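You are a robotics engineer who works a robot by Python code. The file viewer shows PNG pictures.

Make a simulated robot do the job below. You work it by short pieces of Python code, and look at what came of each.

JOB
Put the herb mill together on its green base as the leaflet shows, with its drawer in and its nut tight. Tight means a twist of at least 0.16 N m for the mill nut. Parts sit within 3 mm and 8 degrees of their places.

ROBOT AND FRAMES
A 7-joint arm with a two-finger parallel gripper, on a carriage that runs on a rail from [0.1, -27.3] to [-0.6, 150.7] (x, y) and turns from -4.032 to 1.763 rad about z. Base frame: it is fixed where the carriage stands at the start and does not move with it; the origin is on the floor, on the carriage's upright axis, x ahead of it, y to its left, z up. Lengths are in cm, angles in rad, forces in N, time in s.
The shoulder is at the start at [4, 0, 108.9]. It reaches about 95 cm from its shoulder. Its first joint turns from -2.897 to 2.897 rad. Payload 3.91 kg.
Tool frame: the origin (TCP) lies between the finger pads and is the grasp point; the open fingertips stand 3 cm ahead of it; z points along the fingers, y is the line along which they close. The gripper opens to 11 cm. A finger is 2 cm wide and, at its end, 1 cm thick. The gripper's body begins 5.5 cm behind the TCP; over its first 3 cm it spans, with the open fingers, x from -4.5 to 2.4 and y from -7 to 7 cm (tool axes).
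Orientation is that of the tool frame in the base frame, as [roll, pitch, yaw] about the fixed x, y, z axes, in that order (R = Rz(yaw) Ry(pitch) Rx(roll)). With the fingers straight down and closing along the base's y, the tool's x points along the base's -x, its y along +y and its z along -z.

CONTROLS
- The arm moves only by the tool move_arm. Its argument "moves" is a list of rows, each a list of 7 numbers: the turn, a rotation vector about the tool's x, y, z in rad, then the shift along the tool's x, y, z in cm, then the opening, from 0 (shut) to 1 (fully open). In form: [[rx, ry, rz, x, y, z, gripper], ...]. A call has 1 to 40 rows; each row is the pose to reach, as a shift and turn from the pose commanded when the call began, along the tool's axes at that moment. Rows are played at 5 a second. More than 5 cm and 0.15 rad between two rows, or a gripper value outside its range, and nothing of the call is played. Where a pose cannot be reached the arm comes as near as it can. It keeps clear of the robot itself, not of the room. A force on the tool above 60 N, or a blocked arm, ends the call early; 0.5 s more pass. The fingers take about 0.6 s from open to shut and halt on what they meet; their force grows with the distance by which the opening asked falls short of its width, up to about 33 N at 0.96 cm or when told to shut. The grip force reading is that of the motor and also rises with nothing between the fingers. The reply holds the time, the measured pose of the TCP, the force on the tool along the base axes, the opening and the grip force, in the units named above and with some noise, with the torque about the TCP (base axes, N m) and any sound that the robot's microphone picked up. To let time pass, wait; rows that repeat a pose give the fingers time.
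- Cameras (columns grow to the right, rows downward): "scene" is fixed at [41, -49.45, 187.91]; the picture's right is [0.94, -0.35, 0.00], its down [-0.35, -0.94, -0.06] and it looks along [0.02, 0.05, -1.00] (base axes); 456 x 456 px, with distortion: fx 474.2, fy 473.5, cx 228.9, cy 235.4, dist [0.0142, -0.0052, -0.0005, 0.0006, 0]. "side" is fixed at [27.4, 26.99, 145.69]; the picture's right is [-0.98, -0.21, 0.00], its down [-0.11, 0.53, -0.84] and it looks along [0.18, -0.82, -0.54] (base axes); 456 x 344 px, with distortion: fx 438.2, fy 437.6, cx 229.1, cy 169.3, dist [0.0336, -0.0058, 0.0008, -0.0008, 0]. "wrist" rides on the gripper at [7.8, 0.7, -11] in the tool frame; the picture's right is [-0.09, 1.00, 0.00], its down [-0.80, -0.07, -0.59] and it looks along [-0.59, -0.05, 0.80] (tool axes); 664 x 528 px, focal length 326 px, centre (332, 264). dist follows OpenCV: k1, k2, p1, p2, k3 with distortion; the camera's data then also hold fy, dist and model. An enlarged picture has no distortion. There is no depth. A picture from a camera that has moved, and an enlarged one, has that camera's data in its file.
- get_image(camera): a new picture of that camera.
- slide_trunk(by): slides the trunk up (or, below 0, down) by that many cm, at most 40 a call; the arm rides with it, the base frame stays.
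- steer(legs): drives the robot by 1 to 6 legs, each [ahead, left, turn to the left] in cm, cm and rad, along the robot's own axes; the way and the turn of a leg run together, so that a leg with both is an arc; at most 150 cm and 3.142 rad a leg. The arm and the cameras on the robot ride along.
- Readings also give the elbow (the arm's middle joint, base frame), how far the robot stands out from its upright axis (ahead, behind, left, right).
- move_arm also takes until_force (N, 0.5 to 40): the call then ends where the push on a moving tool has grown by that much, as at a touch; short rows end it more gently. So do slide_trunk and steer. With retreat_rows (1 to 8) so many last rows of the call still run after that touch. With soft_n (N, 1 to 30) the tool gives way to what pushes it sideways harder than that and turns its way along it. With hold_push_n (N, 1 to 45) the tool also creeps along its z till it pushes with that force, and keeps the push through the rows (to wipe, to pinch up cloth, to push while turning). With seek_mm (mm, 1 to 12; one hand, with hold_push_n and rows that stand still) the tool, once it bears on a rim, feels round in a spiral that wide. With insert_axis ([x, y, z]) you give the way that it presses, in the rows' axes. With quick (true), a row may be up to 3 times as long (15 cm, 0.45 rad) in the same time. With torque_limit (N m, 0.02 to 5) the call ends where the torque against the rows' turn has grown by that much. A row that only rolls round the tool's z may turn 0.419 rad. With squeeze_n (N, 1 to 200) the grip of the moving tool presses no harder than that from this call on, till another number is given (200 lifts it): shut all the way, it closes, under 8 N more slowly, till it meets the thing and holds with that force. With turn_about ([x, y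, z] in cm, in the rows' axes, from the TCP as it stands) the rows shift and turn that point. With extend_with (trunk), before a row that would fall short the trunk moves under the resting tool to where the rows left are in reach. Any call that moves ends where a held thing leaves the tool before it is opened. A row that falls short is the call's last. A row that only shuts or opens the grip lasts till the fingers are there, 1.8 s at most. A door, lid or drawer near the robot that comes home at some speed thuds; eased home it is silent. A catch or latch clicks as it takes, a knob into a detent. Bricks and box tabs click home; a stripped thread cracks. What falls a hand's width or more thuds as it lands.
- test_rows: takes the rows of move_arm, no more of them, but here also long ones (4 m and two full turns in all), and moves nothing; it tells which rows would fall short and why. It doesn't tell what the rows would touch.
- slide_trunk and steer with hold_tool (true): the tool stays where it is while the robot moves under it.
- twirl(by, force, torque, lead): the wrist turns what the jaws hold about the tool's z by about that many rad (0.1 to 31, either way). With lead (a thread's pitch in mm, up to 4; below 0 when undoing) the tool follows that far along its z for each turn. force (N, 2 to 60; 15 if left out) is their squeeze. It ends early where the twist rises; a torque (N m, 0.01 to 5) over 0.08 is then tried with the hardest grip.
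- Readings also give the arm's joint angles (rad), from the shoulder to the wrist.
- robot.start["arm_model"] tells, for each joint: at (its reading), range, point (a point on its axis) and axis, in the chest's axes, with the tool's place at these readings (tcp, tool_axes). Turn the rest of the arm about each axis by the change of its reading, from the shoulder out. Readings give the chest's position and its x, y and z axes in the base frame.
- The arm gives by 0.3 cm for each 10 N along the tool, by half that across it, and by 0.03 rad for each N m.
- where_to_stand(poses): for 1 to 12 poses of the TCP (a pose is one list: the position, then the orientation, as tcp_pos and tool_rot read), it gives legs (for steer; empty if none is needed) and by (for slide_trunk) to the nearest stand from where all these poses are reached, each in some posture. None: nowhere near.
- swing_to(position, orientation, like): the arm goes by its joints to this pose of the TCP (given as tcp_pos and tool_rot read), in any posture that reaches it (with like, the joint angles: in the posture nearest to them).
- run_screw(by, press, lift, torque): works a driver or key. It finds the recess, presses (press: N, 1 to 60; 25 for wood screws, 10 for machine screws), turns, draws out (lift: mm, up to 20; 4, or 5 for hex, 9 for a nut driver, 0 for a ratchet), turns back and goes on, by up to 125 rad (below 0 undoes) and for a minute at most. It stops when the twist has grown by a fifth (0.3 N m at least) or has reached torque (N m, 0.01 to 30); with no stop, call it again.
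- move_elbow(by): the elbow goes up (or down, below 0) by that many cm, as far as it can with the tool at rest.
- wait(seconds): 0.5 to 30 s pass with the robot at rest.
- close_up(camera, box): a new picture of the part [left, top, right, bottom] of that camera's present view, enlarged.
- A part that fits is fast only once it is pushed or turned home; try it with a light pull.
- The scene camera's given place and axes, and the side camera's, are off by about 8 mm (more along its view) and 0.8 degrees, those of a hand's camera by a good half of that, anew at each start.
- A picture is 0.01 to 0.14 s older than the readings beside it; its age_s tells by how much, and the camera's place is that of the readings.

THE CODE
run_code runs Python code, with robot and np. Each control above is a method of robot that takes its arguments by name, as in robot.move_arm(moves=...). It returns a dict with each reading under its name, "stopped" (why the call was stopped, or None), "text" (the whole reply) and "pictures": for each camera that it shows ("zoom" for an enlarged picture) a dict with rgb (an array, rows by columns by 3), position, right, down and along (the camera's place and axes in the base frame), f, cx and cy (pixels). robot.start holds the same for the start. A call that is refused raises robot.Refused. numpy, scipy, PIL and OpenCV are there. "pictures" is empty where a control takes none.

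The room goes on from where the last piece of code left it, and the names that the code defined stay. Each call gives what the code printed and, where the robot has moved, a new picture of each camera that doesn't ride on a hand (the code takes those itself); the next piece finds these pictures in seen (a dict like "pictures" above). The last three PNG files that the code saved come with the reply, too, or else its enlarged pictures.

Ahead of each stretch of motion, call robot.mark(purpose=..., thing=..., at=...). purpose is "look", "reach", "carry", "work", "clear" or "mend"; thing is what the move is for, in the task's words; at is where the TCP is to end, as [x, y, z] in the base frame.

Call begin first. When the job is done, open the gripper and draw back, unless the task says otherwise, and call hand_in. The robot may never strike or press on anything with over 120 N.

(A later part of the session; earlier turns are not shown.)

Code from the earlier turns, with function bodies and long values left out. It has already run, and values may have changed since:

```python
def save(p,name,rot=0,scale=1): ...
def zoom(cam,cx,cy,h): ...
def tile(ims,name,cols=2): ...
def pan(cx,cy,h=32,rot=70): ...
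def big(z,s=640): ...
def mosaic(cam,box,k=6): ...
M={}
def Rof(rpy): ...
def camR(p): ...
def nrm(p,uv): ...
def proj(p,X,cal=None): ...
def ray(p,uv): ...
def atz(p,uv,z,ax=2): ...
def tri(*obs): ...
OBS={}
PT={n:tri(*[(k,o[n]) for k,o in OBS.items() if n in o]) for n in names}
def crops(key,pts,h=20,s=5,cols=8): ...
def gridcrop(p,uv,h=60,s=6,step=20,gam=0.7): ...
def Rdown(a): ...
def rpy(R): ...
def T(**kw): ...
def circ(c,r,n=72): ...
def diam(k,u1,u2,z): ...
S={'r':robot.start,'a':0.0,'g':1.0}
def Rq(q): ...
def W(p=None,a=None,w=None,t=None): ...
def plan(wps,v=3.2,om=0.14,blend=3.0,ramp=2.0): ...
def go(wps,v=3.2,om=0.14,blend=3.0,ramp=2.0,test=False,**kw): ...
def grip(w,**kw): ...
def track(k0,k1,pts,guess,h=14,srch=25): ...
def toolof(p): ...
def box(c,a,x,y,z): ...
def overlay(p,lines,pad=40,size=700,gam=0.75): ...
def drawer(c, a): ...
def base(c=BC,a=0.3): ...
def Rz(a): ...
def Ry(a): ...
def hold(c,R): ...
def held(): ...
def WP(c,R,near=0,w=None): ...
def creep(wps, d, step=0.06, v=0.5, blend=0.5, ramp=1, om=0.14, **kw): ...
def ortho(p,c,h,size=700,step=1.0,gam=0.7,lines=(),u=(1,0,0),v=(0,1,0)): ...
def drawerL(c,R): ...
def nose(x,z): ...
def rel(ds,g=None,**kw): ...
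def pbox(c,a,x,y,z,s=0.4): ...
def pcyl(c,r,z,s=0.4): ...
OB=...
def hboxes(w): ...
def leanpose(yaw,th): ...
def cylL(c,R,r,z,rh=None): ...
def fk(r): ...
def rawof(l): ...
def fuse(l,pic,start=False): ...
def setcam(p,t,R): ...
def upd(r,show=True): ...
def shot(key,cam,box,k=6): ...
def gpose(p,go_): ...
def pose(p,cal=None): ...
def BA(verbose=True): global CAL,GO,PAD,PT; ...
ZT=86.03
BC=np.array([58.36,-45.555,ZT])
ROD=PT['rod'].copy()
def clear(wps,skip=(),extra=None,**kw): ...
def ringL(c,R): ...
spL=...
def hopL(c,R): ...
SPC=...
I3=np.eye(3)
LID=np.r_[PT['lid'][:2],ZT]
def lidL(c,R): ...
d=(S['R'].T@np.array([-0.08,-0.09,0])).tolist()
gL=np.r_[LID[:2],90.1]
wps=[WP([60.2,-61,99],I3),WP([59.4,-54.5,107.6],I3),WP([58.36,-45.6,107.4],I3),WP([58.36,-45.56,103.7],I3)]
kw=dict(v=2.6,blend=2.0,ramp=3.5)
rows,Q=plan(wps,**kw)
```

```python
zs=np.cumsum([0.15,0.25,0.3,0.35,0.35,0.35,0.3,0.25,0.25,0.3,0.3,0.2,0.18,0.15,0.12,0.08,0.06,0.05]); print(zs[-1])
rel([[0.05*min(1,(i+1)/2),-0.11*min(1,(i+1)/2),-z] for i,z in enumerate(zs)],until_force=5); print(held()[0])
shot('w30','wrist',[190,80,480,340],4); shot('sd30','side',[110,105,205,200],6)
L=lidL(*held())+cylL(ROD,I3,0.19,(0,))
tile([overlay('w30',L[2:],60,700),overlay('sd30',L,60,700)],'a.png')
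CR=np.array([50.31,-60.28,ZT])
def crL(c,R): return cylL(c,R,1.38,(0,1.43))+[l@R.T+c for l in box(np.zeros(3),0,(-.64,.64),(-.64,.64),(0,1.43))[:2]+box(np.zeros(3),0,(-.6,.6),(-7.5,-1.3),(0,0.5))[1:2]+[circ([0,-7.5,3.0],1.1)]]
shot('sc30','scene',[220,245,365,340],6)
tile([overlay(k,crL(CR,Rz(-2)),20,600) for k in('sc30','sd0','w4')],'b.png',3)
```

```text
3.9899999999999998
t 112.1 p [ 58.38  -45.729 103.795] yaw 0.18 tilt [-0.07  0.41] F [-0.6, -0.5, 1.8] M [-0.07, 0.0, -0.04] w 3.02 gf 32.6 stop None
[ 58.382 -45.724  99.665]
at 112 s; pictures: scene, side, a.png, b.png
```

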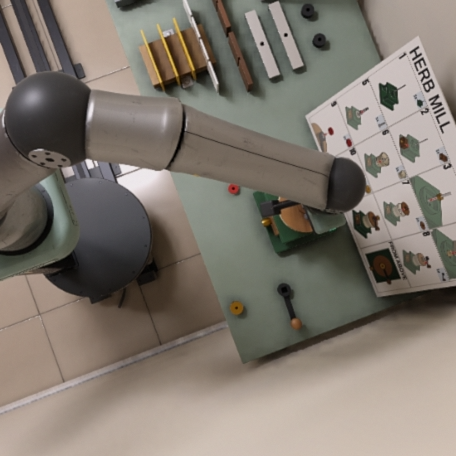

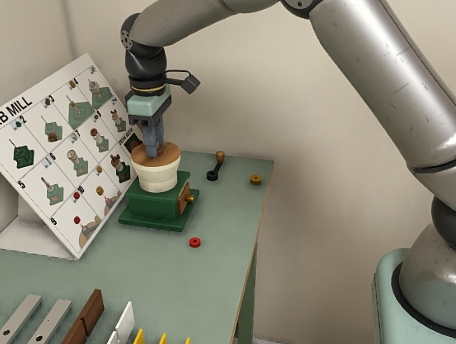

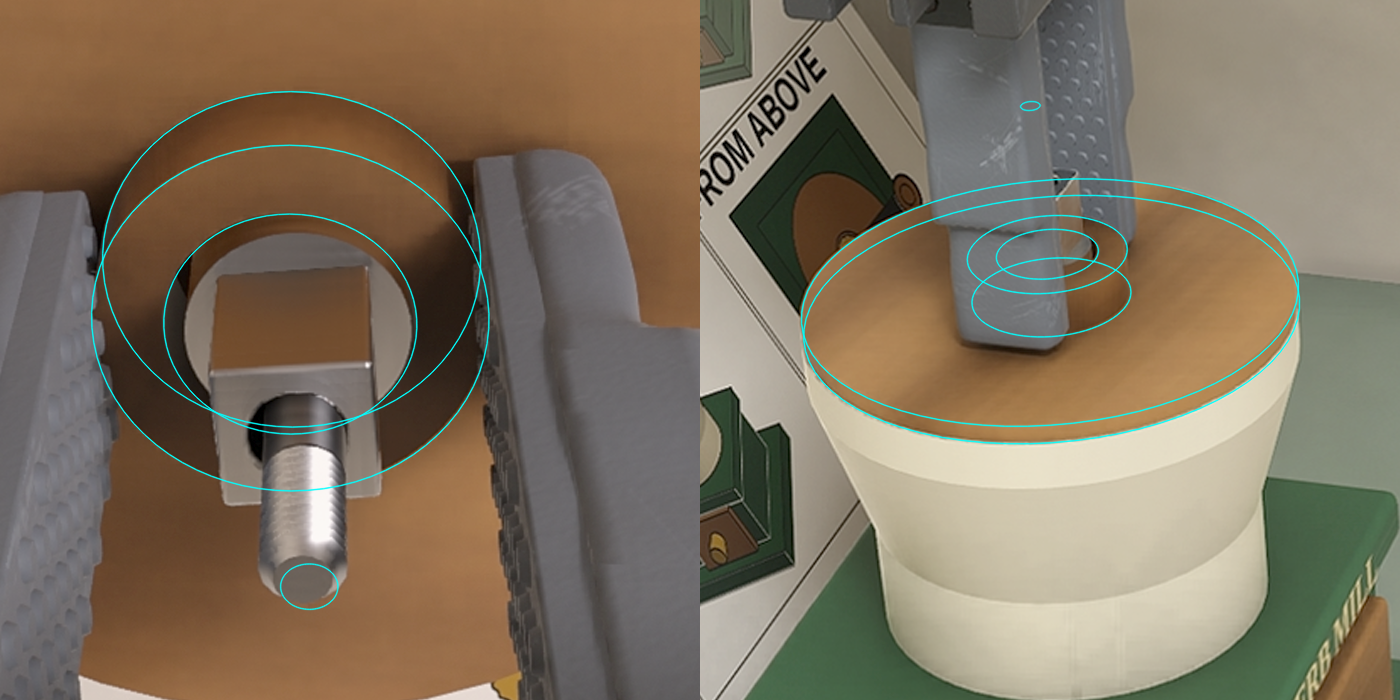

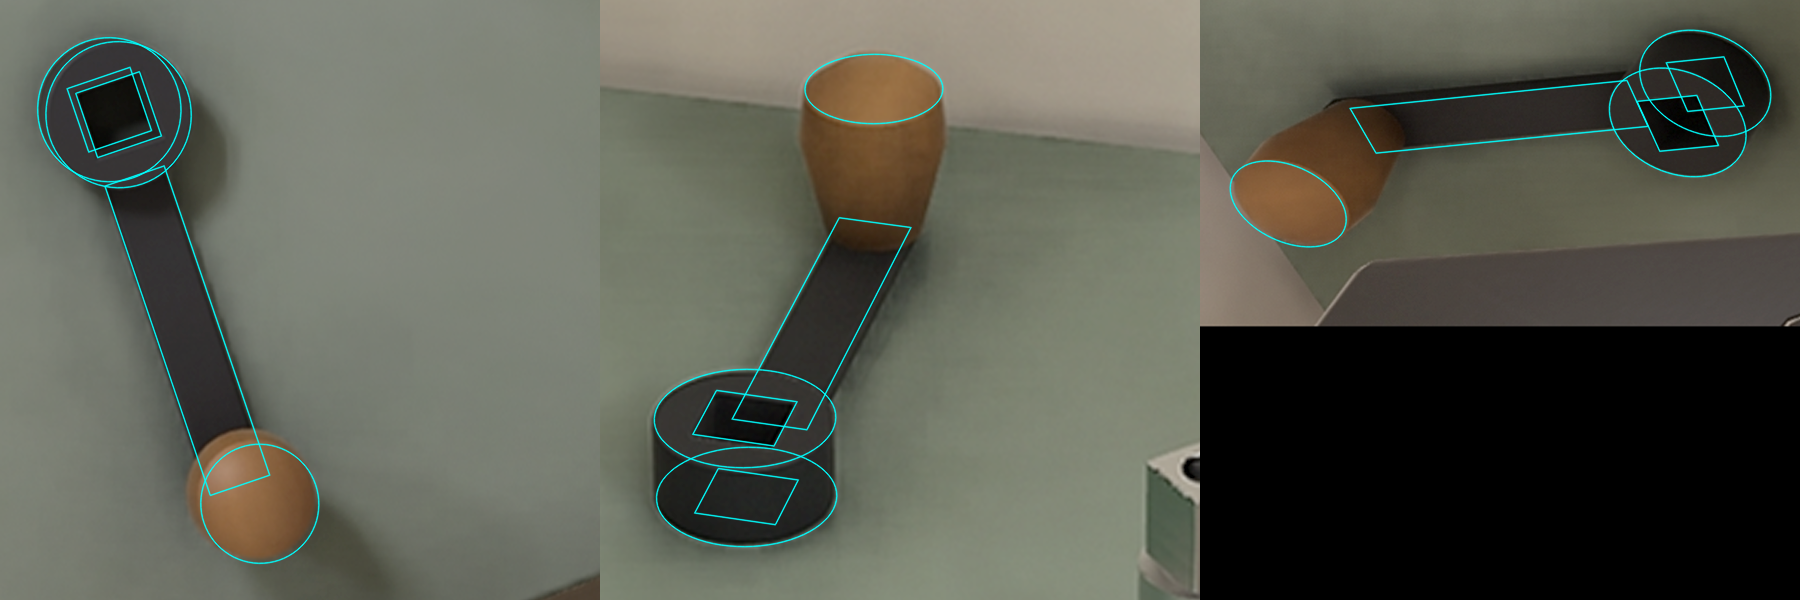

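```python
OB['lid']=np.vstack([pcyl(BC,5,(100.2,100.6)),pcyl(BC,1.6,(100.6,101.6))])
OB['crank']=np.vstack([pcyl(CR,1.4,(86,87.46)),pcyl([50.05,-67.8],1.2,(86,89.4)),pbox(CR,-2,(-.6,.6),(-7.5,-1.3),(86,86.53))])
gC=np.r_[CR[:2],89.25]
robot.mark(purpose='clear',thing='lid',at=[58.4,-45.7,110])
grip(4.2)
wps=[W([58.3,-45.8,110.6],-8,4.2),W([50.6,-59.5,107],-62,4.2),W(gC+[0,0,9],-78,4.2),W(gC+[0,0,2.8],-78,4.2)]
if clear(wps,blend=3)>0.35:
    robot.mark(purpose='reach',thing='crank',at=gC.tolist())
    go(wps,blend=3)
    shot('w31','wrist',[240,130,430,340],4); shot('sd31','side',[110,105,205,200],6); shot('sc31','scene',[268,165,344,241],6)
    tile([overlay('w31',crL(CR,Rz(-2))[:4],150,600,0.6),overlay('sd31',lidL(np.array([58.36,-45.58,99.7]),I3)[:2]+spL(SPC,I3)[3:],30,600),ortho('sc31',[58.36,-45.56,103.26],1.5,600,0.5)],'a.png',3)
    clear([W(gC,-78,3.8)],v=1.1)
```

```text
t 112.6 p [ 58.382 -45.724 103.789] yaw 0.18 tilt [-0.1   0.41] F [0.2, 0.1, 0.3] M [-0.03, 0.01, -0.03] w 4.21 gf 0.0 stop None
   ['mean force: [-0.3, 0.07, 0.08]']
15 rows; gaps {'rod': (1.25, 2.5, 5), 'sp': (1.01, 1.75, 5), 'hopper': (1.76, 0.5, 8), 'lid': (0.32, 1.0, 5), 'crank': (1.74, 15.0, 5)} every row is in reach
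at 113 s; pictures: scene, side
```

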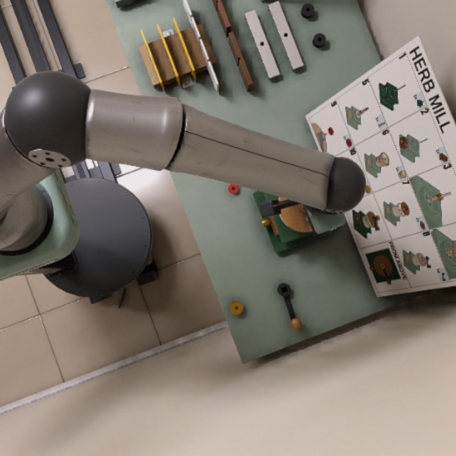

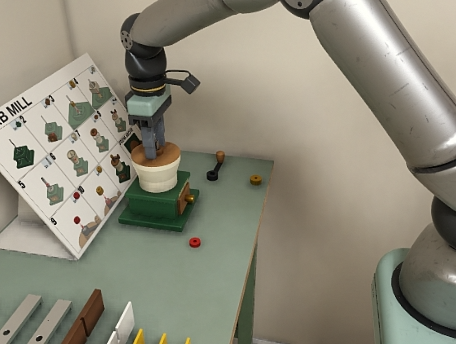

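```python
robot.mark(purpose='reach',thing='crank',at=gC.tolist())
go(wps,blend=3)
shot('w31','wrist',[240,130,430,340],4); shot('sd31','side',[110,105,205,200],6); shot('sc31','scene',[268,165,344,241],6)
tile([overlay('w31',crL(CR,Rz(-2))[:4],150,600,0.6),overlay('sd31',lidL(np.array([58.36,-45.58,99.7]),I3)[:2]+spL(SPC,I3)[3:],30,600),ortho('sc31',[58.36,-45.56,103.26],1.5,600,0.5)],'a.png',3)
clear([W(gC,-78,3.8)],v=1.1)
```

```text
t 116.0 p [ 50.348 -60.334  92.141] yaw -77.97 tilt [-0.02 -0.  ] F [0.1, -0.8, 0.5] M [0.03, -0.05, -0.03] w 4.21 gf 0.2 stop None
5 rows; gaps {'crank': (0.5, 5.0, 5)} every row is in reach
at 116 s; pictures: scene, side, a.png
```

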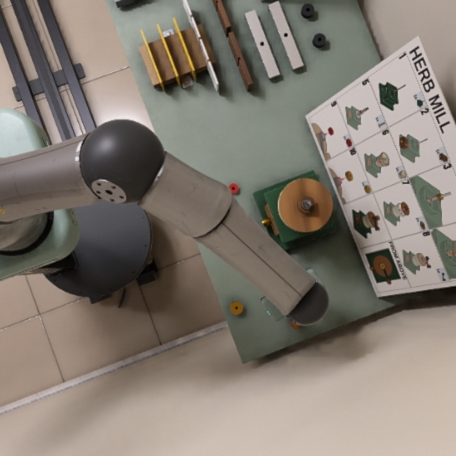

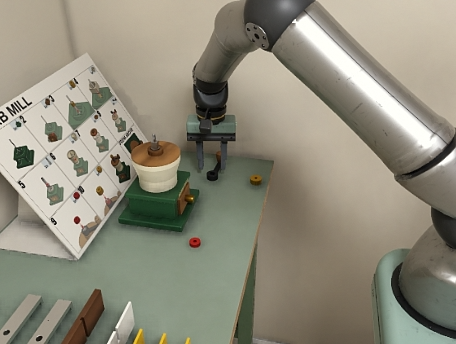

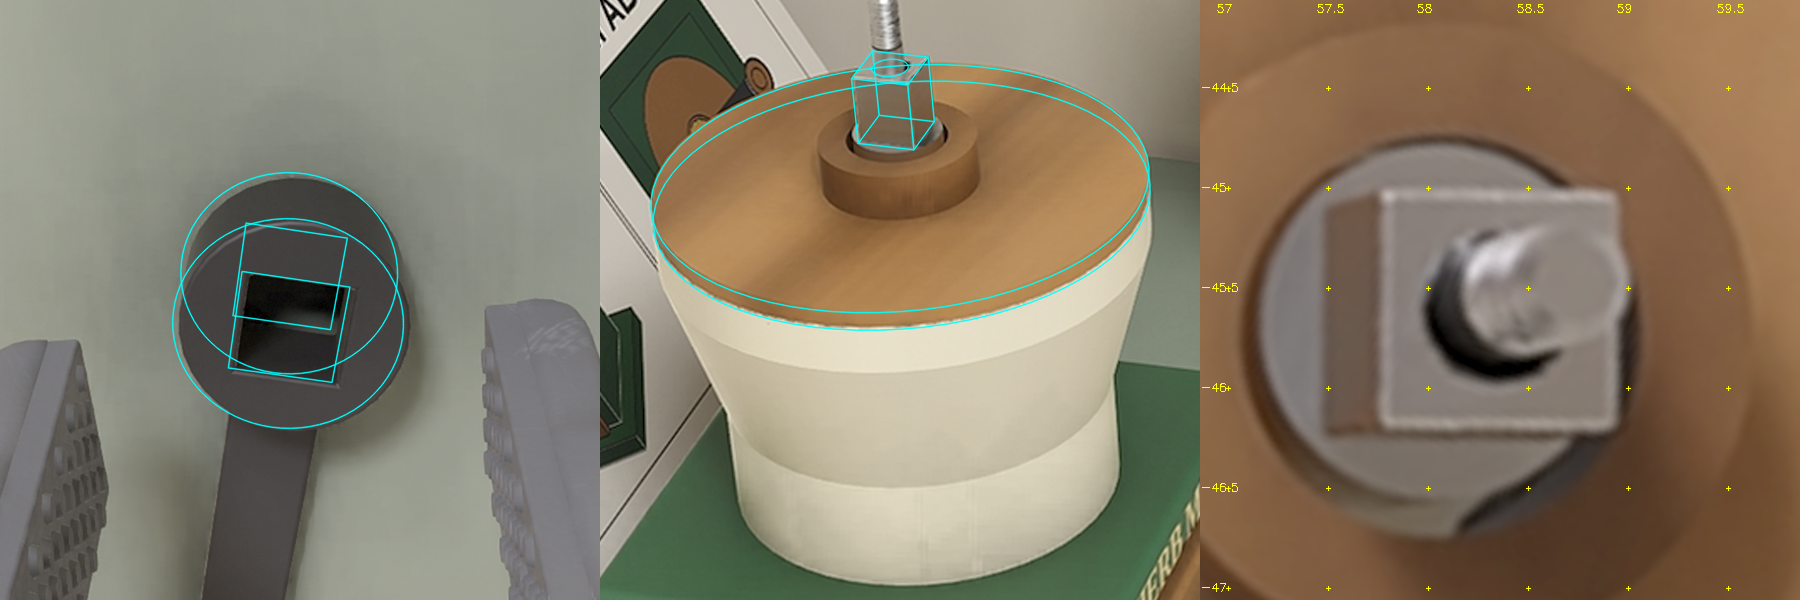

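```python
go([W(gC+[0.07,-0.04,0],-78,3.8)],v=1.1)
if np.abs(S['p']-gC).max()<0.3: grip(0)
shot('w32','wrist',[270,180,392,300],6)
tile([overlay('w32',crL(CR,Rz(-2))[:4],100,700,0.6),ortho('w32',CR+[0,0,1.43],1.75,700,0.25,0.5)],'a.png')
```

```text
t 117.2 p [ 50.445 -60.269  89.17 ] yaw -78.02 tilt [-0.08 -0.07] F [0.3, 0.5, 0.2] M [0.03, 0.01, -0.02] w 3.9 gf 0.1 stop None
t 117.8 p [ 50.398 -60.255  89.133] yaw -78.05 tilt [-0.05 -0.02] F [0.2, -0.2, 0.3] M [0.01, 0.01, -0.02] w 2.66 gf 33.1 stop None
   ['mean force: [-0.23, -0.27, 0.41]']
at 118 s; pictures: scene, side, a.png
```

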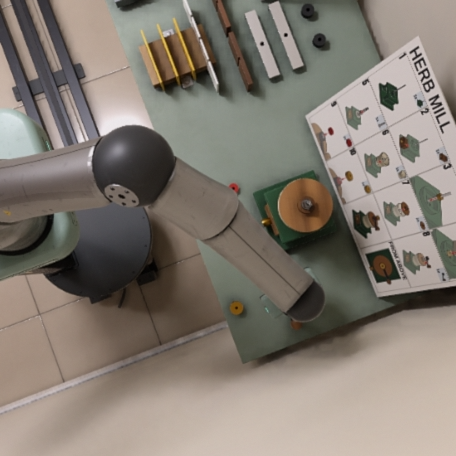

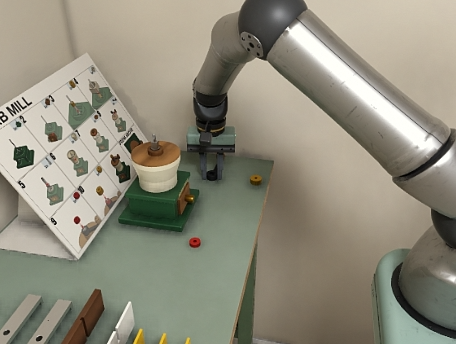

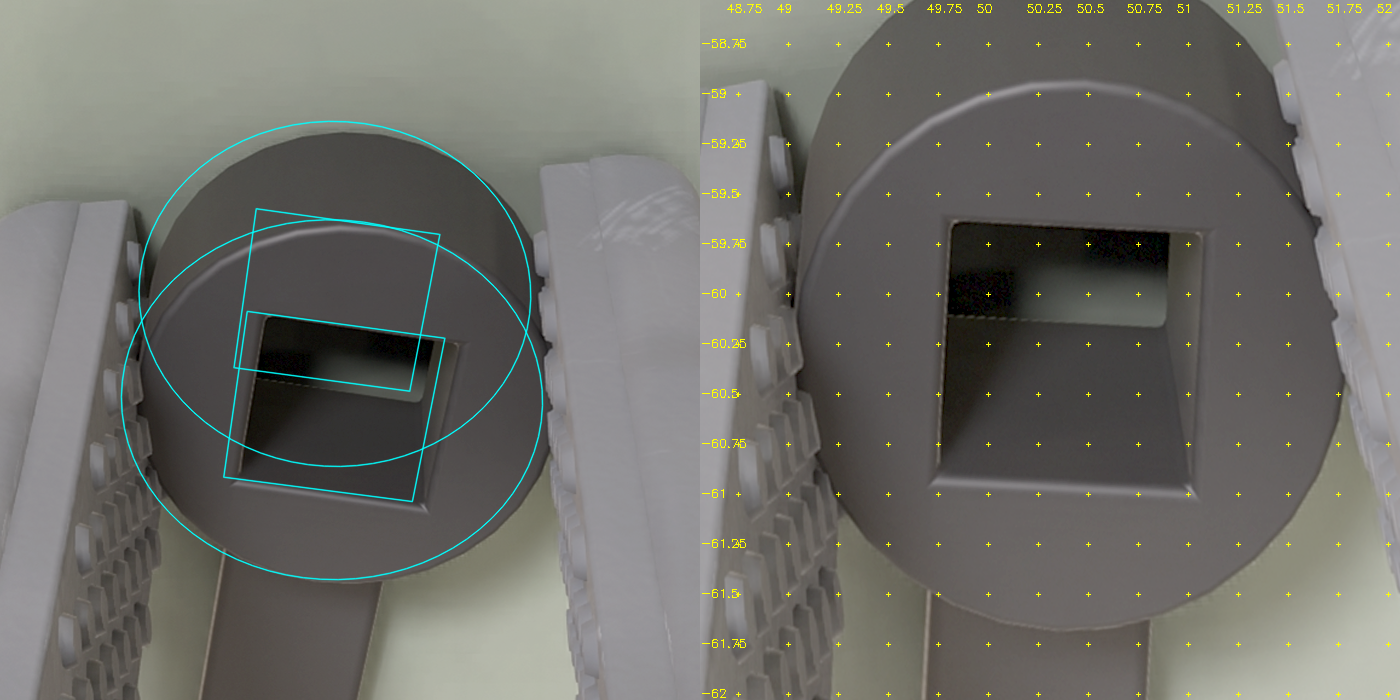

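```python
hold([50.42,-60.31,ZT],Rz(-2.5)); OB.pop('crank')
SQ=np.array([58.35,-45.61,103.26]); RQ=Rz(-0.3)
wps=[WP([51,-59.3,100],Rz(-2)),WP([55.3,-51,107.2],Rz(-1)),WP([58.35,-45.61,106.8],RQ),WP([58.35,-45.61,105.3],RQ)]
robot.mark(purpose='carry',thing='crank',at=WP([58.35,-45.61,101.8],RQ)['p'].tolist())
kw=dict(v=2.8,blend=2.0,ramp=3)
if clear(wps,**kw)>0.4:
    go(wps,**kw); print(held()[0])
    shot('w33','wrist',[270,160,392,300],6); shot('sd33','side',[118,100,194,157],6)
    L=crL(*held())+cylL(ROD,I3,0.19,(0,))+spL(SQ-[0,0,8.85],RQ)[4:5]
    tile([overlay('w33',L[:4]+L[6:],60,800,0.6),overlay('sd33',L,30,800,0.6)],'a.png')
```

```text
15 rows; gaps {'hopper': (3.0, 1.75, 4), 'lid': (2.98, 1.75, 4), 'rod': (1.06, 15.0, 5), 'sp': (2.14, 15.0, 5)} every row is in reach
t 121.2 p [ 58.225 -45.404 108.406] yaw -76.12 tilt [-0.07 -0.17] F [-0.5, 0.3, -0.4] M [0.01, 0.01, 0.02] w 2.66 gf 33.4 stop None
[ 58.256 -45.46  105.303]
at 121 s; pictures: scene, side, a.png
```

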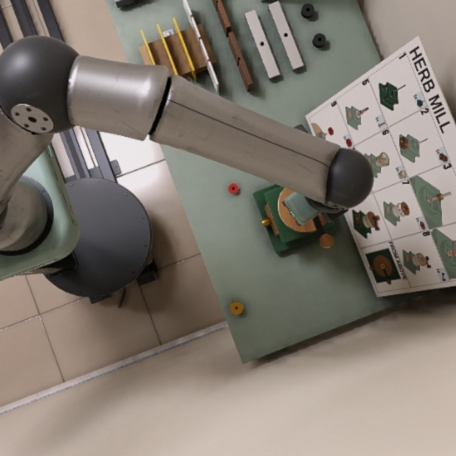

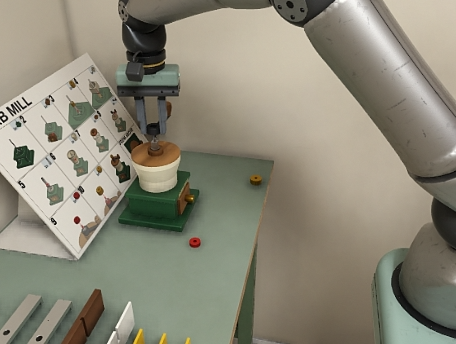

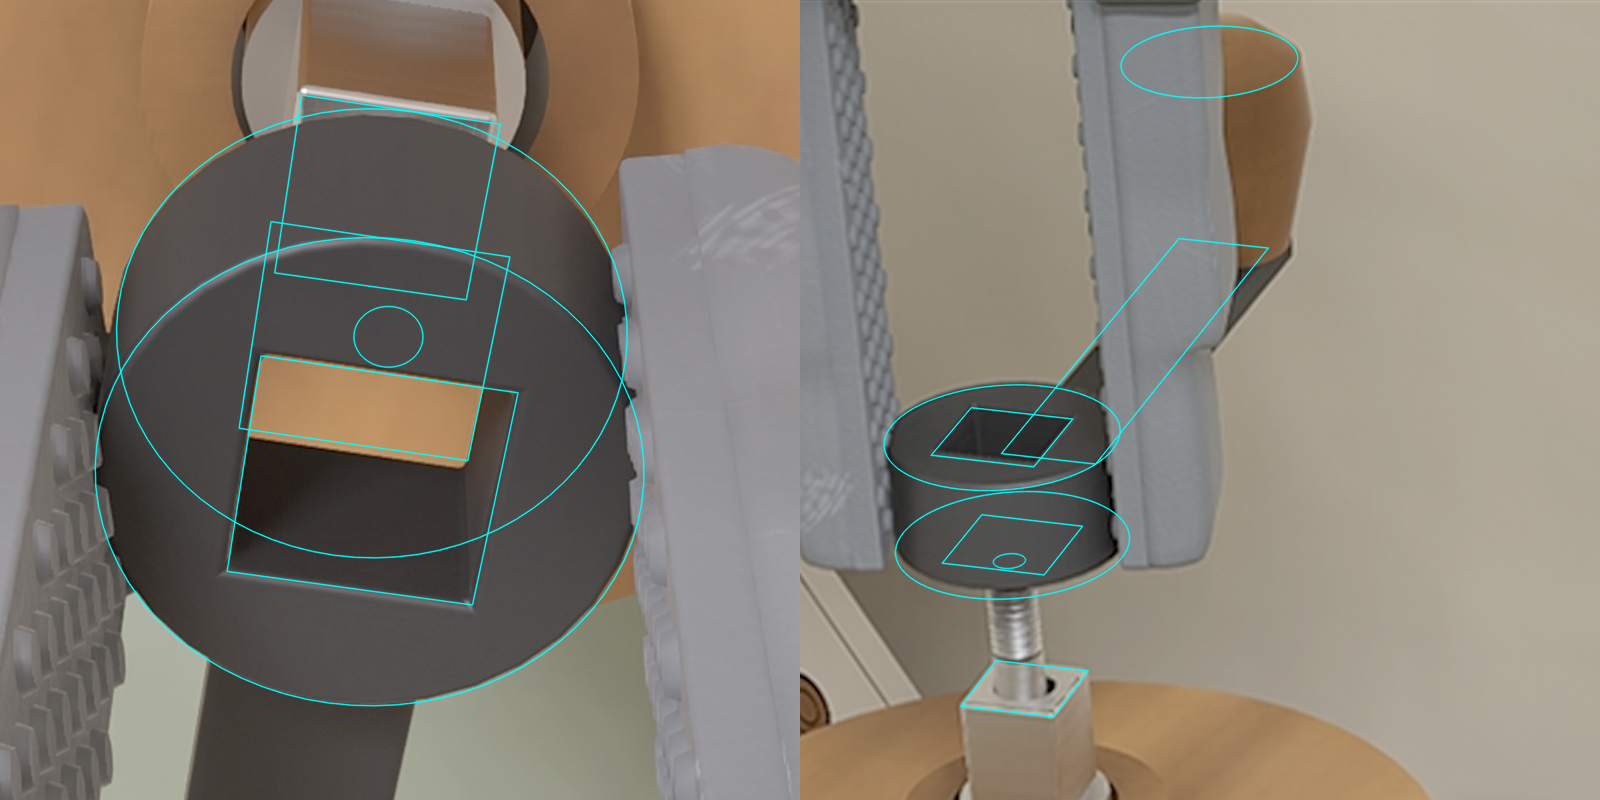

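```python
zs=np.cumsum([0.1,0.25,0.45,0.5,0.35,0.15])
rel([[0.085*min(1,(i+1)/2),-0.105*min(1,(i+1)/2),-z] for i,z in enumerate(zs)],until_force=5); print(held()[0])
shot('w34','wrist',[270,160,392,300],6); shot('sd34','side',[118,105,194,162],6)
def crL(c,R): return cylL(c,R,1.38,(0.06,1.43))+[l@R.T+c for l in box(np.zeros(3),0,(-.64,.64),(-.64,.64),(0.06,1.43))[:2]+box(np.zeros(3),0,(-.6,.6),(-7.5,-1.3),(0,0.5))[1:2]+[circ([0,-7.5,3.0],1.1)]]
L=crL(*held())+cylL(ROD,I3,0.19,(0,))+spL(SQ-[0,0,8.85],RQ)[3:5]
tile([overlay('w34',L[:4]+L[6:],60,800,0.6),overlay('sd34',L[:4]+L[6:],30,800,0.6)],'a.png')
```

```text
t 122.8 p [ 58.376 -45.614 106.727] yaw -76.13 tilt [-0.12 -0.19] F [-0.4, 0.0, -1.0] M [0.04, -0.02, 0.0] w 2.66 gf 32.8 stop None
[ 58.408 -45.672 103.625]
at 123 s; pictures: scene, side, a.png
```

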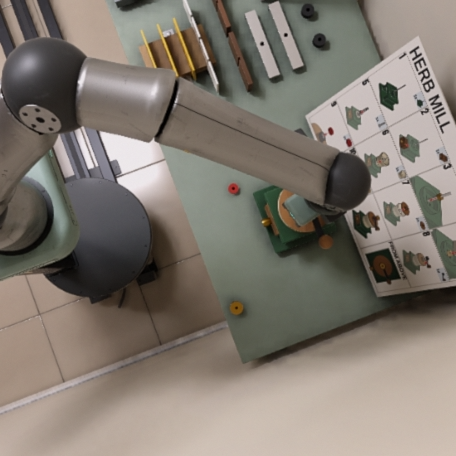

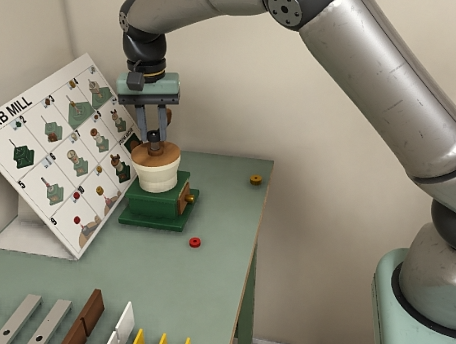

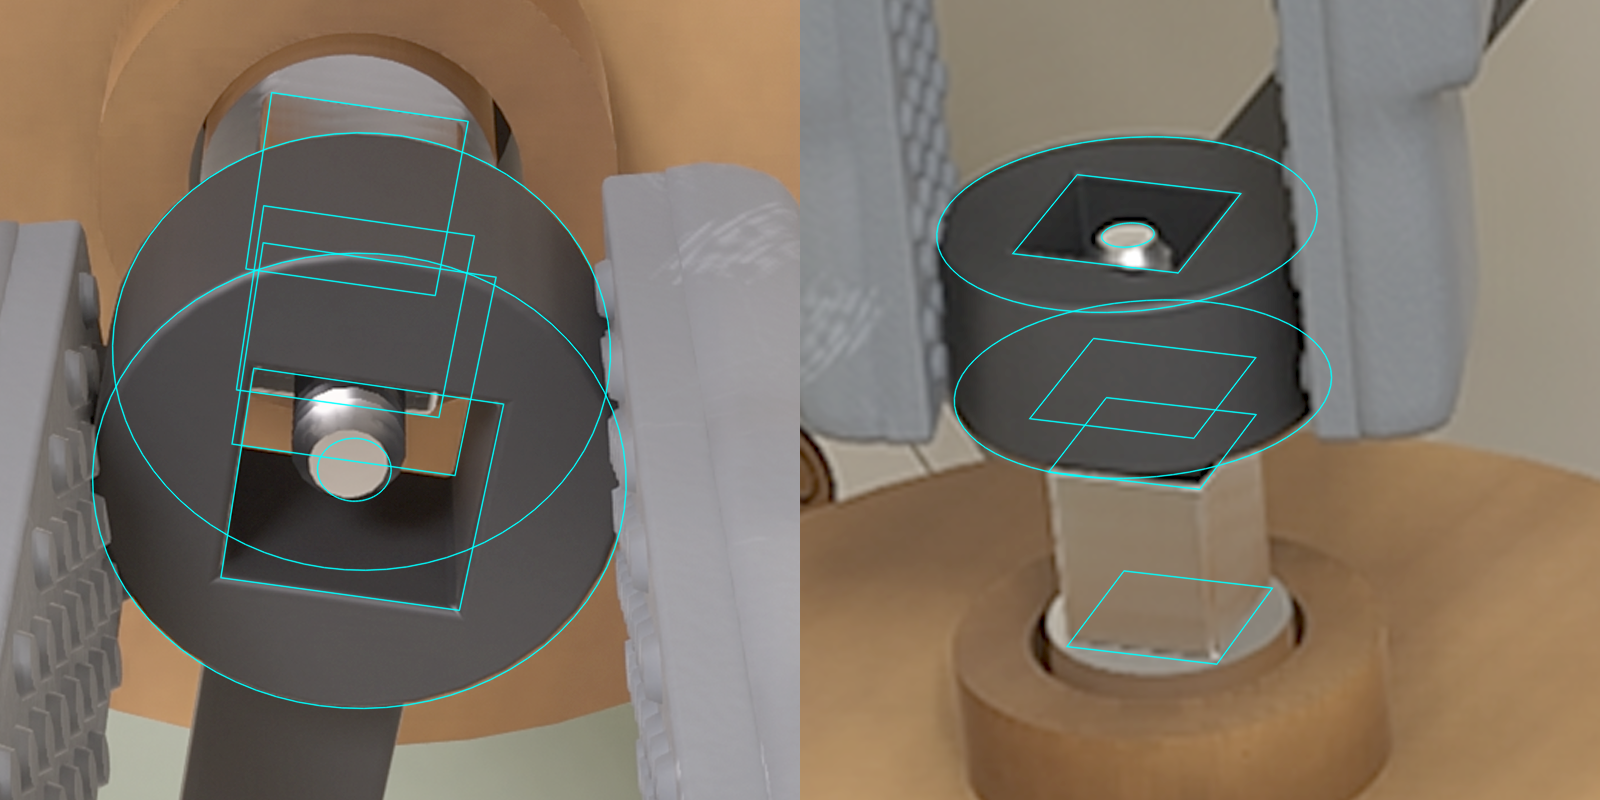

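```python
zs=np.cumsum([0.03,0.07,0.1,0.1,0.1,0.1,0.15,0.2,0.25,0.25,0.2,0.15,0.1,0.07,0.06,0.05]); print(zs[-1])
rel([[-0.08,0.095,-z] for i,z in enumerate(zs)],until_force=5); print(held()[0])
shot('w34','wrist',[270,160,392,300],6); shot('sd34','side',[118,105,194,162],6)
L=crL(*held())+cylL(ROD,I3,0.19,(0,))+spL(SQ-[0,0,8.85],RQ)[4:5]
tile([overlay('w34',L[1:2]+L[6:],60,700,0.6),overlay('sd34',L[1:2]+L[6:],50,700,0.6)],'a.png')
```

```text
1.9800000000000002
t 126.7 p [ 58.282 -45.58  104.946] yaw -76.14 tilt [-0.13 -0.17] F [-0.5, -0.7, -0.6] M [0.02, 0.0, -0.01] w 2.66 gf 32.7 stop stopped in row 16: the force on the tool changed by as much as was asked; the commanded pose now lies on the row's line, as far along as the tool got
[ 58.314 -45.639 101.843]
at 127 s; pictures: scene, side, a.png
```

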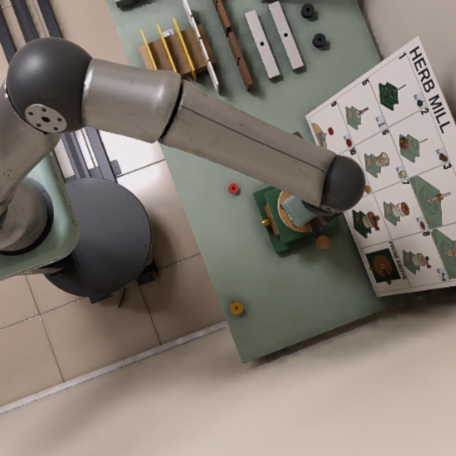

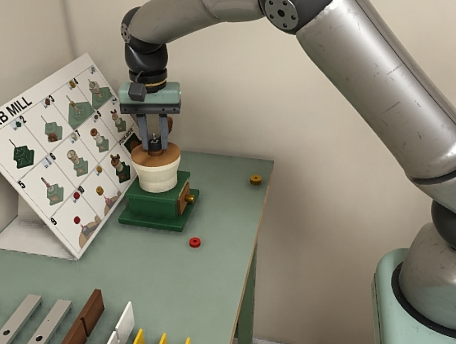

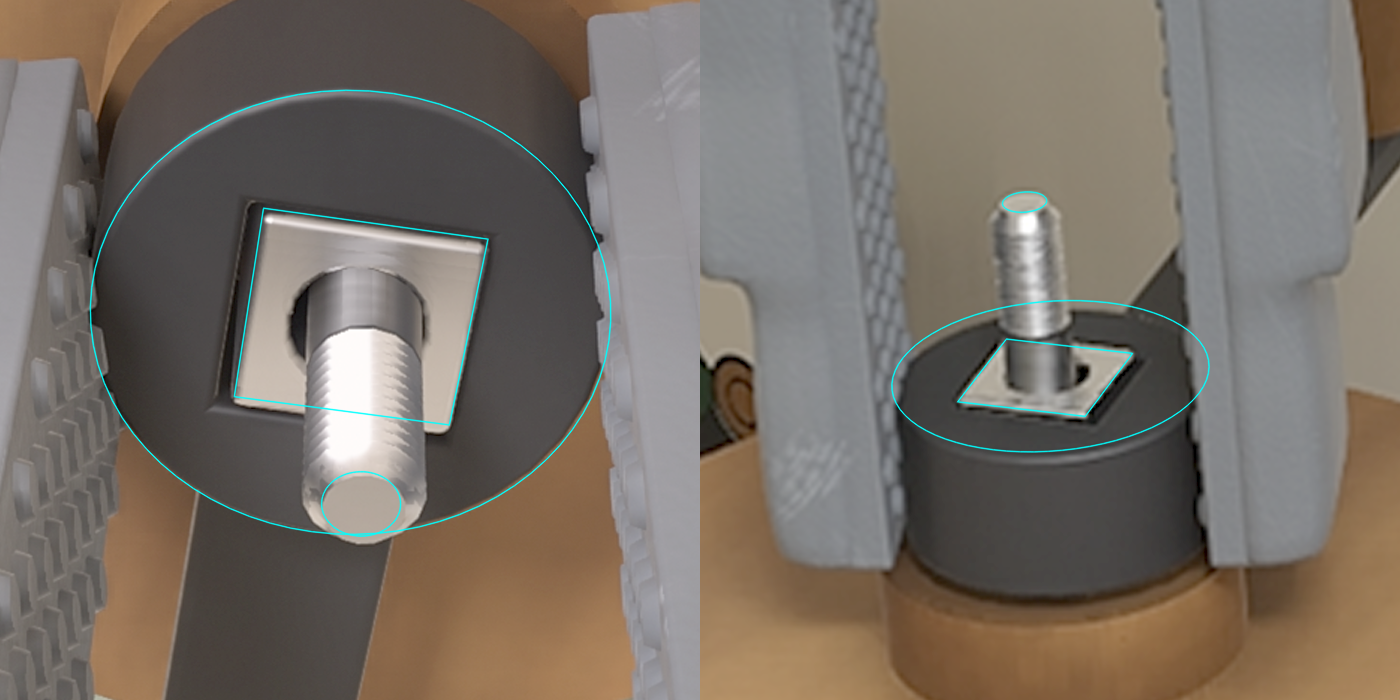

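```python
OB['crank']=np.vstack([pcyl(BC,1.4,(101.8,103.25)),pcyl([58.3,-53.1],1.2,(102,105.3)),pbox(BC,0,(-.6,.6),(-7.5,-1.3),(101.8,102.35))])
shot('sc35','scene',[196,150,272,226],6)
WA=np.r_[PT['washer'][:2],ZT]; print(track('sc0','sc35',{'w':OBS['sc0']['washer']},{'w':proj(M['sc35'],PT['washer'])}),proj(M['sc35'],PT['washer']))
gW=np.r_[WA[:2],89.17]
_plan=plan
def go(wps,v=3.2,om=0.14,blend=3.0,ramp=2.0,settle=0,**kw):
    rows,Q=plan(wps,v,om,blend,ramp)
    if settle:   # longer ease-out, so that the arm has caught up when it stops
        a,b=np.array(rows[-2]),np.array(rows[-1]); rows=rows[:-1]+[(b+(a-b)*f).tolist() for f in (0.35,0.08,0)]
    r=robot.move_arm(moves=rows,**kw); S['a']=Q[-1,3] if not r['stopped'] else (S['a']+Q[-1,3])/2; S['g']=float(np.clip(Q[-1,6],0,1)); S['cmd']=Q[-1,:3]
    return upd(r)
wps=[W([58.2,-45.4,110.8],-68,3.8),W([48.3,-36.6,106],-20,3.6),W(gW+[0,0,9],0,3.5),W(gW+[0,0,2.4],0,3.4)]
robot.mark(purpose='clear',thing='crank',at=[58.2,-45.4,110.5])
grip(3.8)
if clear(wps,blend=3,skip=('lid',))>0.3:
    robot.mark(purpose='reach',thing='red washer',at=gW.tolist())
    go(wps,blend=3,settle=1)
    def waL(c,R): return cylL(c,R,1.1,(0,0.8),0.34)
    shot('w36','wrist',[270,160,392,300],6); shot('sd36','side',[110,105,205,200],6)
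    tile([overlay('w36',waL(WA,I3),150,700),overlay('sd36',crL(np.array([58.33,-45.6,101.78]),RQ)[3:],100,700)],'a.png')
    clear([W(gW,0,3.2)],v=1.1)
```

```text
{'w': (np.float64(223.33980255841513), np.float64(229.6165785956788))} [223.557 229.618]
t 127.3 p [ 58.282 -45.58  104.945] yaw -76.14 tilt [-0.13 -0.17] F [0.4, 0.0, -0.3] M [-0.03, -0.02, -0.03] w 3.83 gf 0.1 stop None
   ['mean force: [-0.07, 0.02, -0.33]']
15 rows; gaps {'rod': (1.44, 2.25, 5), 'sp': (0.93, 1.0, 5), 'hopper': (2.71, 0.5, 8), 'crank': (0.42, 1.25, 5), 'foot': (2.6, 15.0, 8), 'washer': (1.81, 15.0, 5)} every row is in reach
t 130.9 p [ 47.844 -36.255  91.626] yaw 0.18 tilt [-0.13  0.16] F [-0.9, -0.1, -0.6] M [0.0, -0.01, 0.0] w 3.55 gf 0.2 stop None
5 rows; gaps {'foot': (2.47, 5.0, 9), 'washer': (0.5, 4.0, 5), 'body': (2.09, 5.0, 1)} every row is in reach
at 131 s; pictures: scene, side, a.png
```

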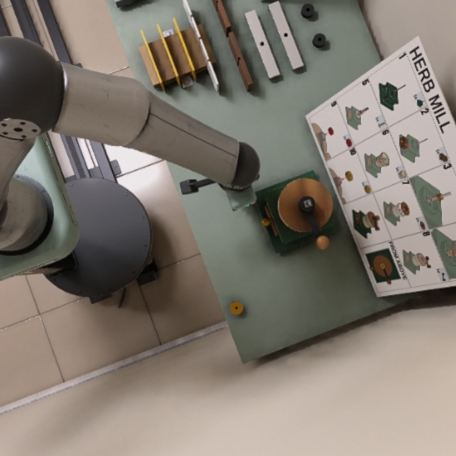

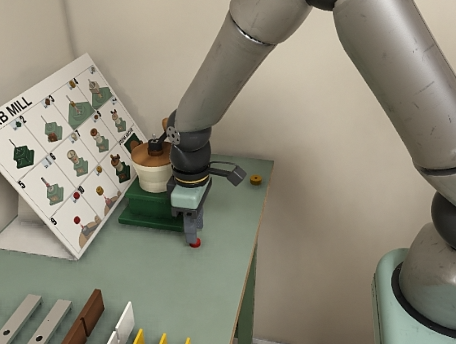

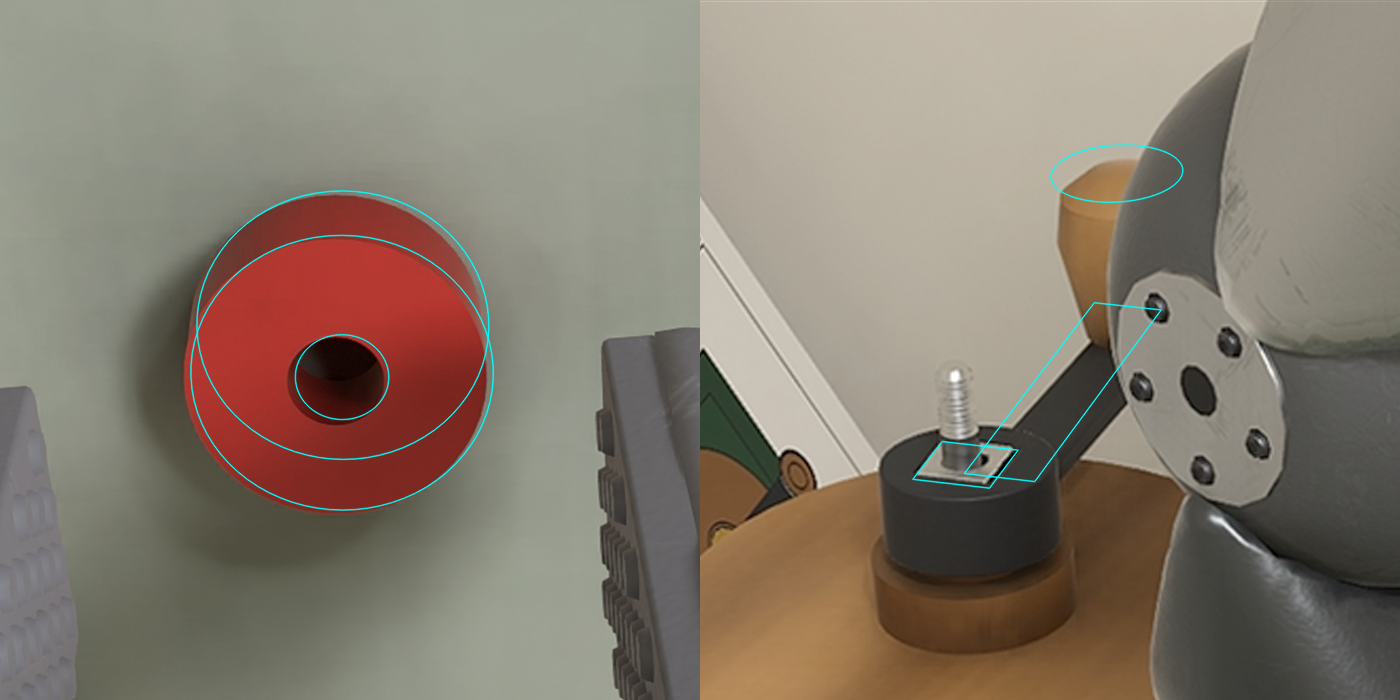

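```python
go([W(gW+[0.03,-0.05,0],0,3.2)],v=1.1)
if np.abs(S['p']-gW).max()<0.25: grip(0)
shot('w37','wrist',[270,180,392,300],6)
tile([overlay('w37',waL(WA,I3),100,600),ortho('w37',WA+[0,0,0.8],1.5,600,0.25)],'a.png')
```

```text
t 132.3 p [ 47.815 -36.142  89.108] yaw 0.12 tilt [0.41 0.06] F [0.0, 0.0, -0.3] M [-0.02, -0.03, -0.02] w 3.24 gf 0.1 stop None
t 132.9 p [ 47.881 -36.205  89.136] yaw 0.08 tilt [ 0.4  -0.01] F [0.2, 0.6, 0.1] M [-0.03, -0.01, 0.0] w 2.05 gf 32.7 stop None
   ['mean force: [0.21, -0.02, 0.0]']
at 133 s; pictures: scene, side, a.png
```

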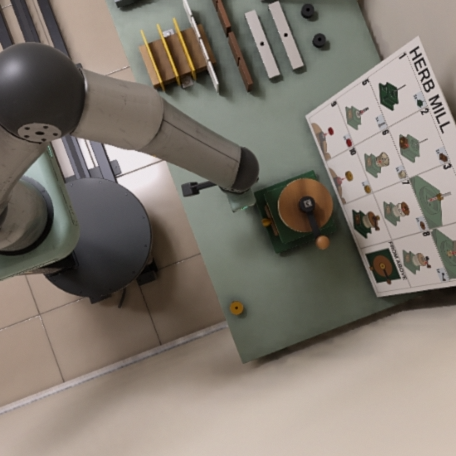

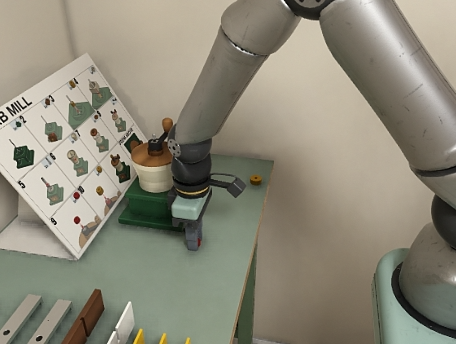

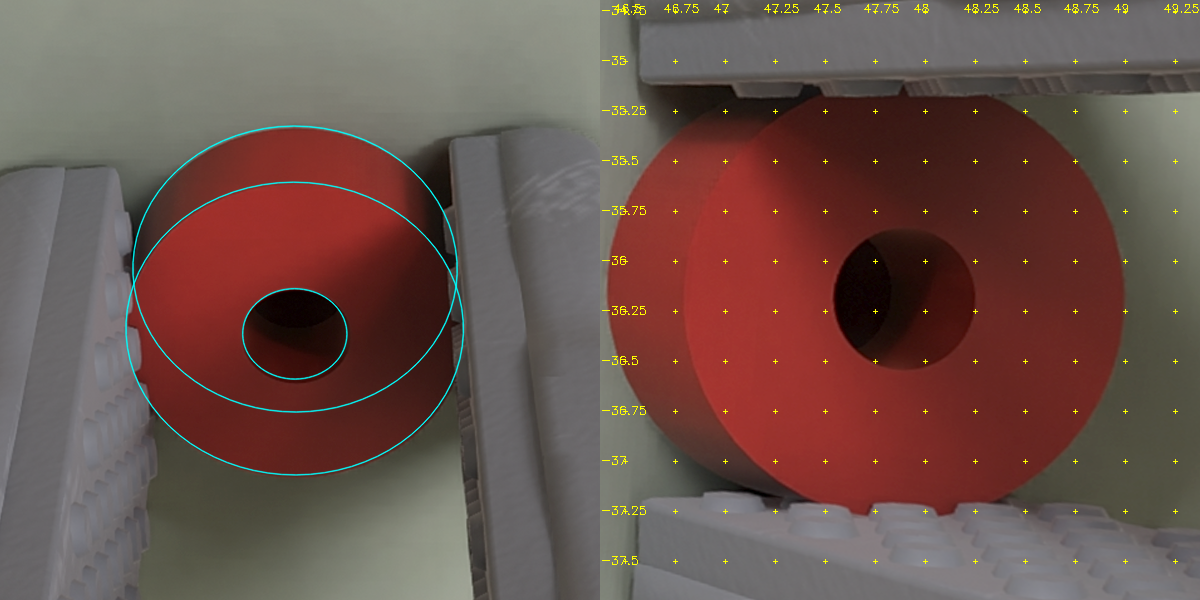

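```python
hold([47.895,-36.19,ZT],I3); S['hR']=np.diag([-1.,1,-1]); OB.pop('washer'); print(S['hp'])
wps=[WP([48.6,-36.8,100],I3),WP([54,-41.7,107.3],I3),WP(ROD+[0,0,1.9],I3),WP(ROD+[0,0,0.7],I3)]
robot.mark(purpose='carry',thing='red washer',at=WP([58.36,-45.56,103.26],I3)['p'].tolist())
kw=dict(v=2.8,blend=2.0,ramp=3)
if clear(wps,**kw)>0.4:
    go(wps,settle=1,**kw); print(held()[0],'cmd',S['cmd'])
    shot('w38','wrist',[270,160,392,300],6); shot('sd38','side',[118,100,194,157],6)
    L=waL(*held())+cylL(ROD,I3,0.19,(0,))+cylL(ROD,I3,0.3,(-1.76,-1.2))
    tile([overlay('w38',L,60,700),overlay('sd38',L,30,700)],'a.png')
```

```text
[-0.014 -0.007  3.107]
14 rows; gaps {'foot': (2.39, 2.0, 8), 'body': (2.16, 0.5, 1), 'rod': (1.05, 14.0, 8), 'sp': (2.53, 14.0, 8), 'crank': (2.58, 14.0, 5)} every row is in reach
t 136.6 p [ 58.304 -45.465 108.861] yaw 0.13 tilt [-0.11  0.06] F [0.7, 0.0, 0.9] M [0.0, 0.02, -0.01] w 2.05 gf 33.3 stop None
[ 58.314 -45.478 105.754] cmd [ 58.347 -45.552 108.827]
at 137 s; pictures: scene, side, a.png
```

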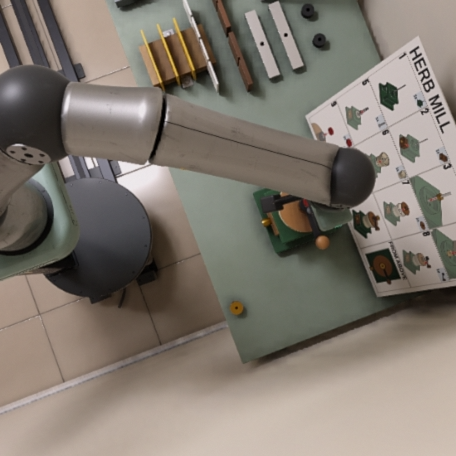

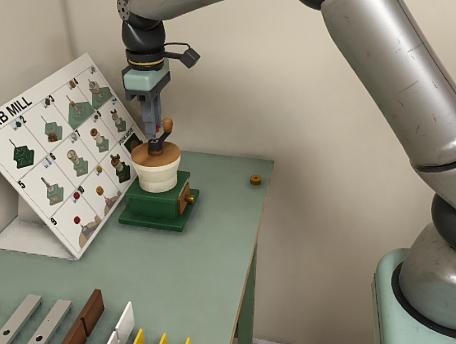

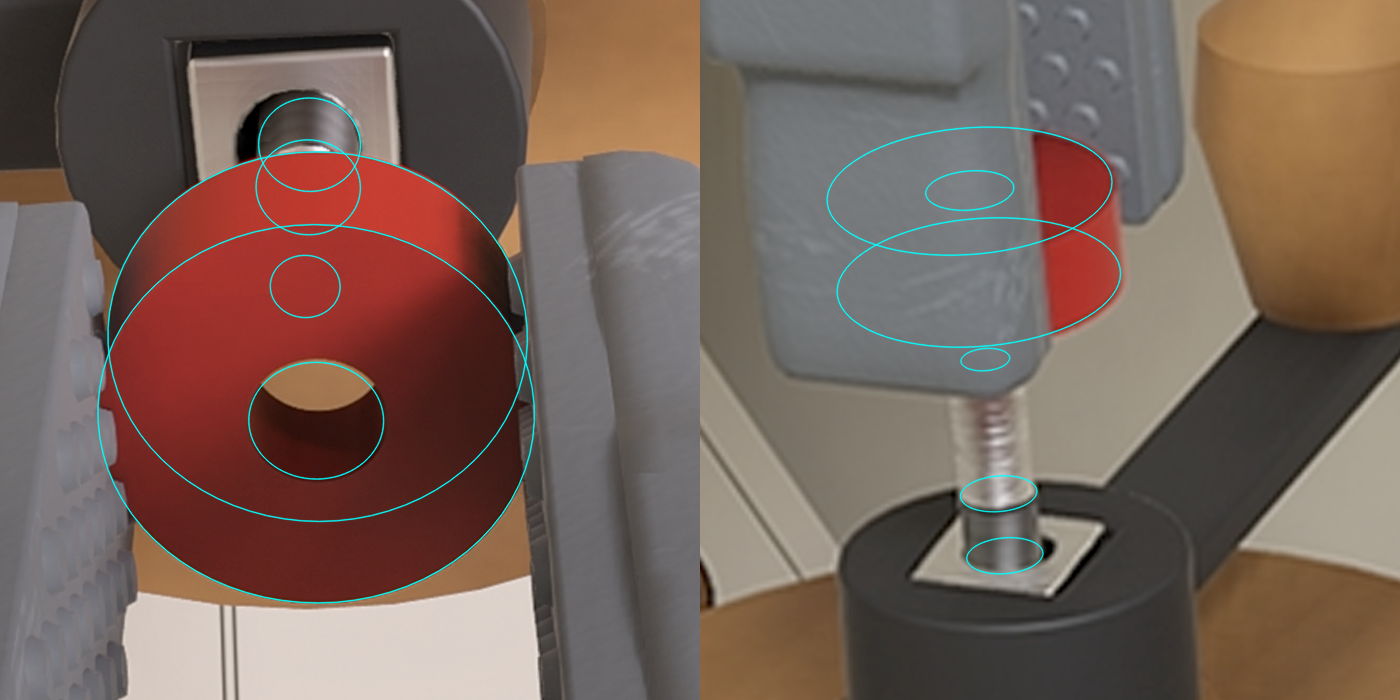

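```python
zs=np.cumsum([0.12,0.2,0.2,0.15,0.12,0.15,0.2,0.25,0.25,0.25,0.2,0.15,0.1,0.07,0.05]); print(zs[-1])
rel([[0.04,-0.045,-z] for i,z in enumerate(zs)],until_force=6); print(held()[0])
shot('w39','wrist',[270,160,392,300],6); shot('sd39','side',[118,100,194,157],6)
L=waL(*held())+cylL(ROD,I3,0.19,(0,))
tile([overlay('w39',L,60,700),overlay('sd39',L,40,700)],'a.png')
NU=np.r_[PT['nut'][:2],ZT]
def nuL(c,R): return cylL(c,R,1.4,(0.3,1.6),0.31)
shot('sc39','scene',[198,270,274,346],6); shot('sd39b','side',[218,150,294,207],6)
tile([overlay(k,nuL(NU,I3),25,500) for k in('sc39','sd39b','w4')],'b.png',3)
```

```text
2.46
t 139.7 p [ 58.319 -45.568 106.499] yaw 0.03 tilt [-0.08  0.08] F [-0.3, -0.7, -0.2] M [-0.01, 0.0, 0.03] w 2.05 gf 32.8 stop None
[ 58.329 -45.579 103.392]
at 140 s; pictures: scene, side, a.png, b.png
```

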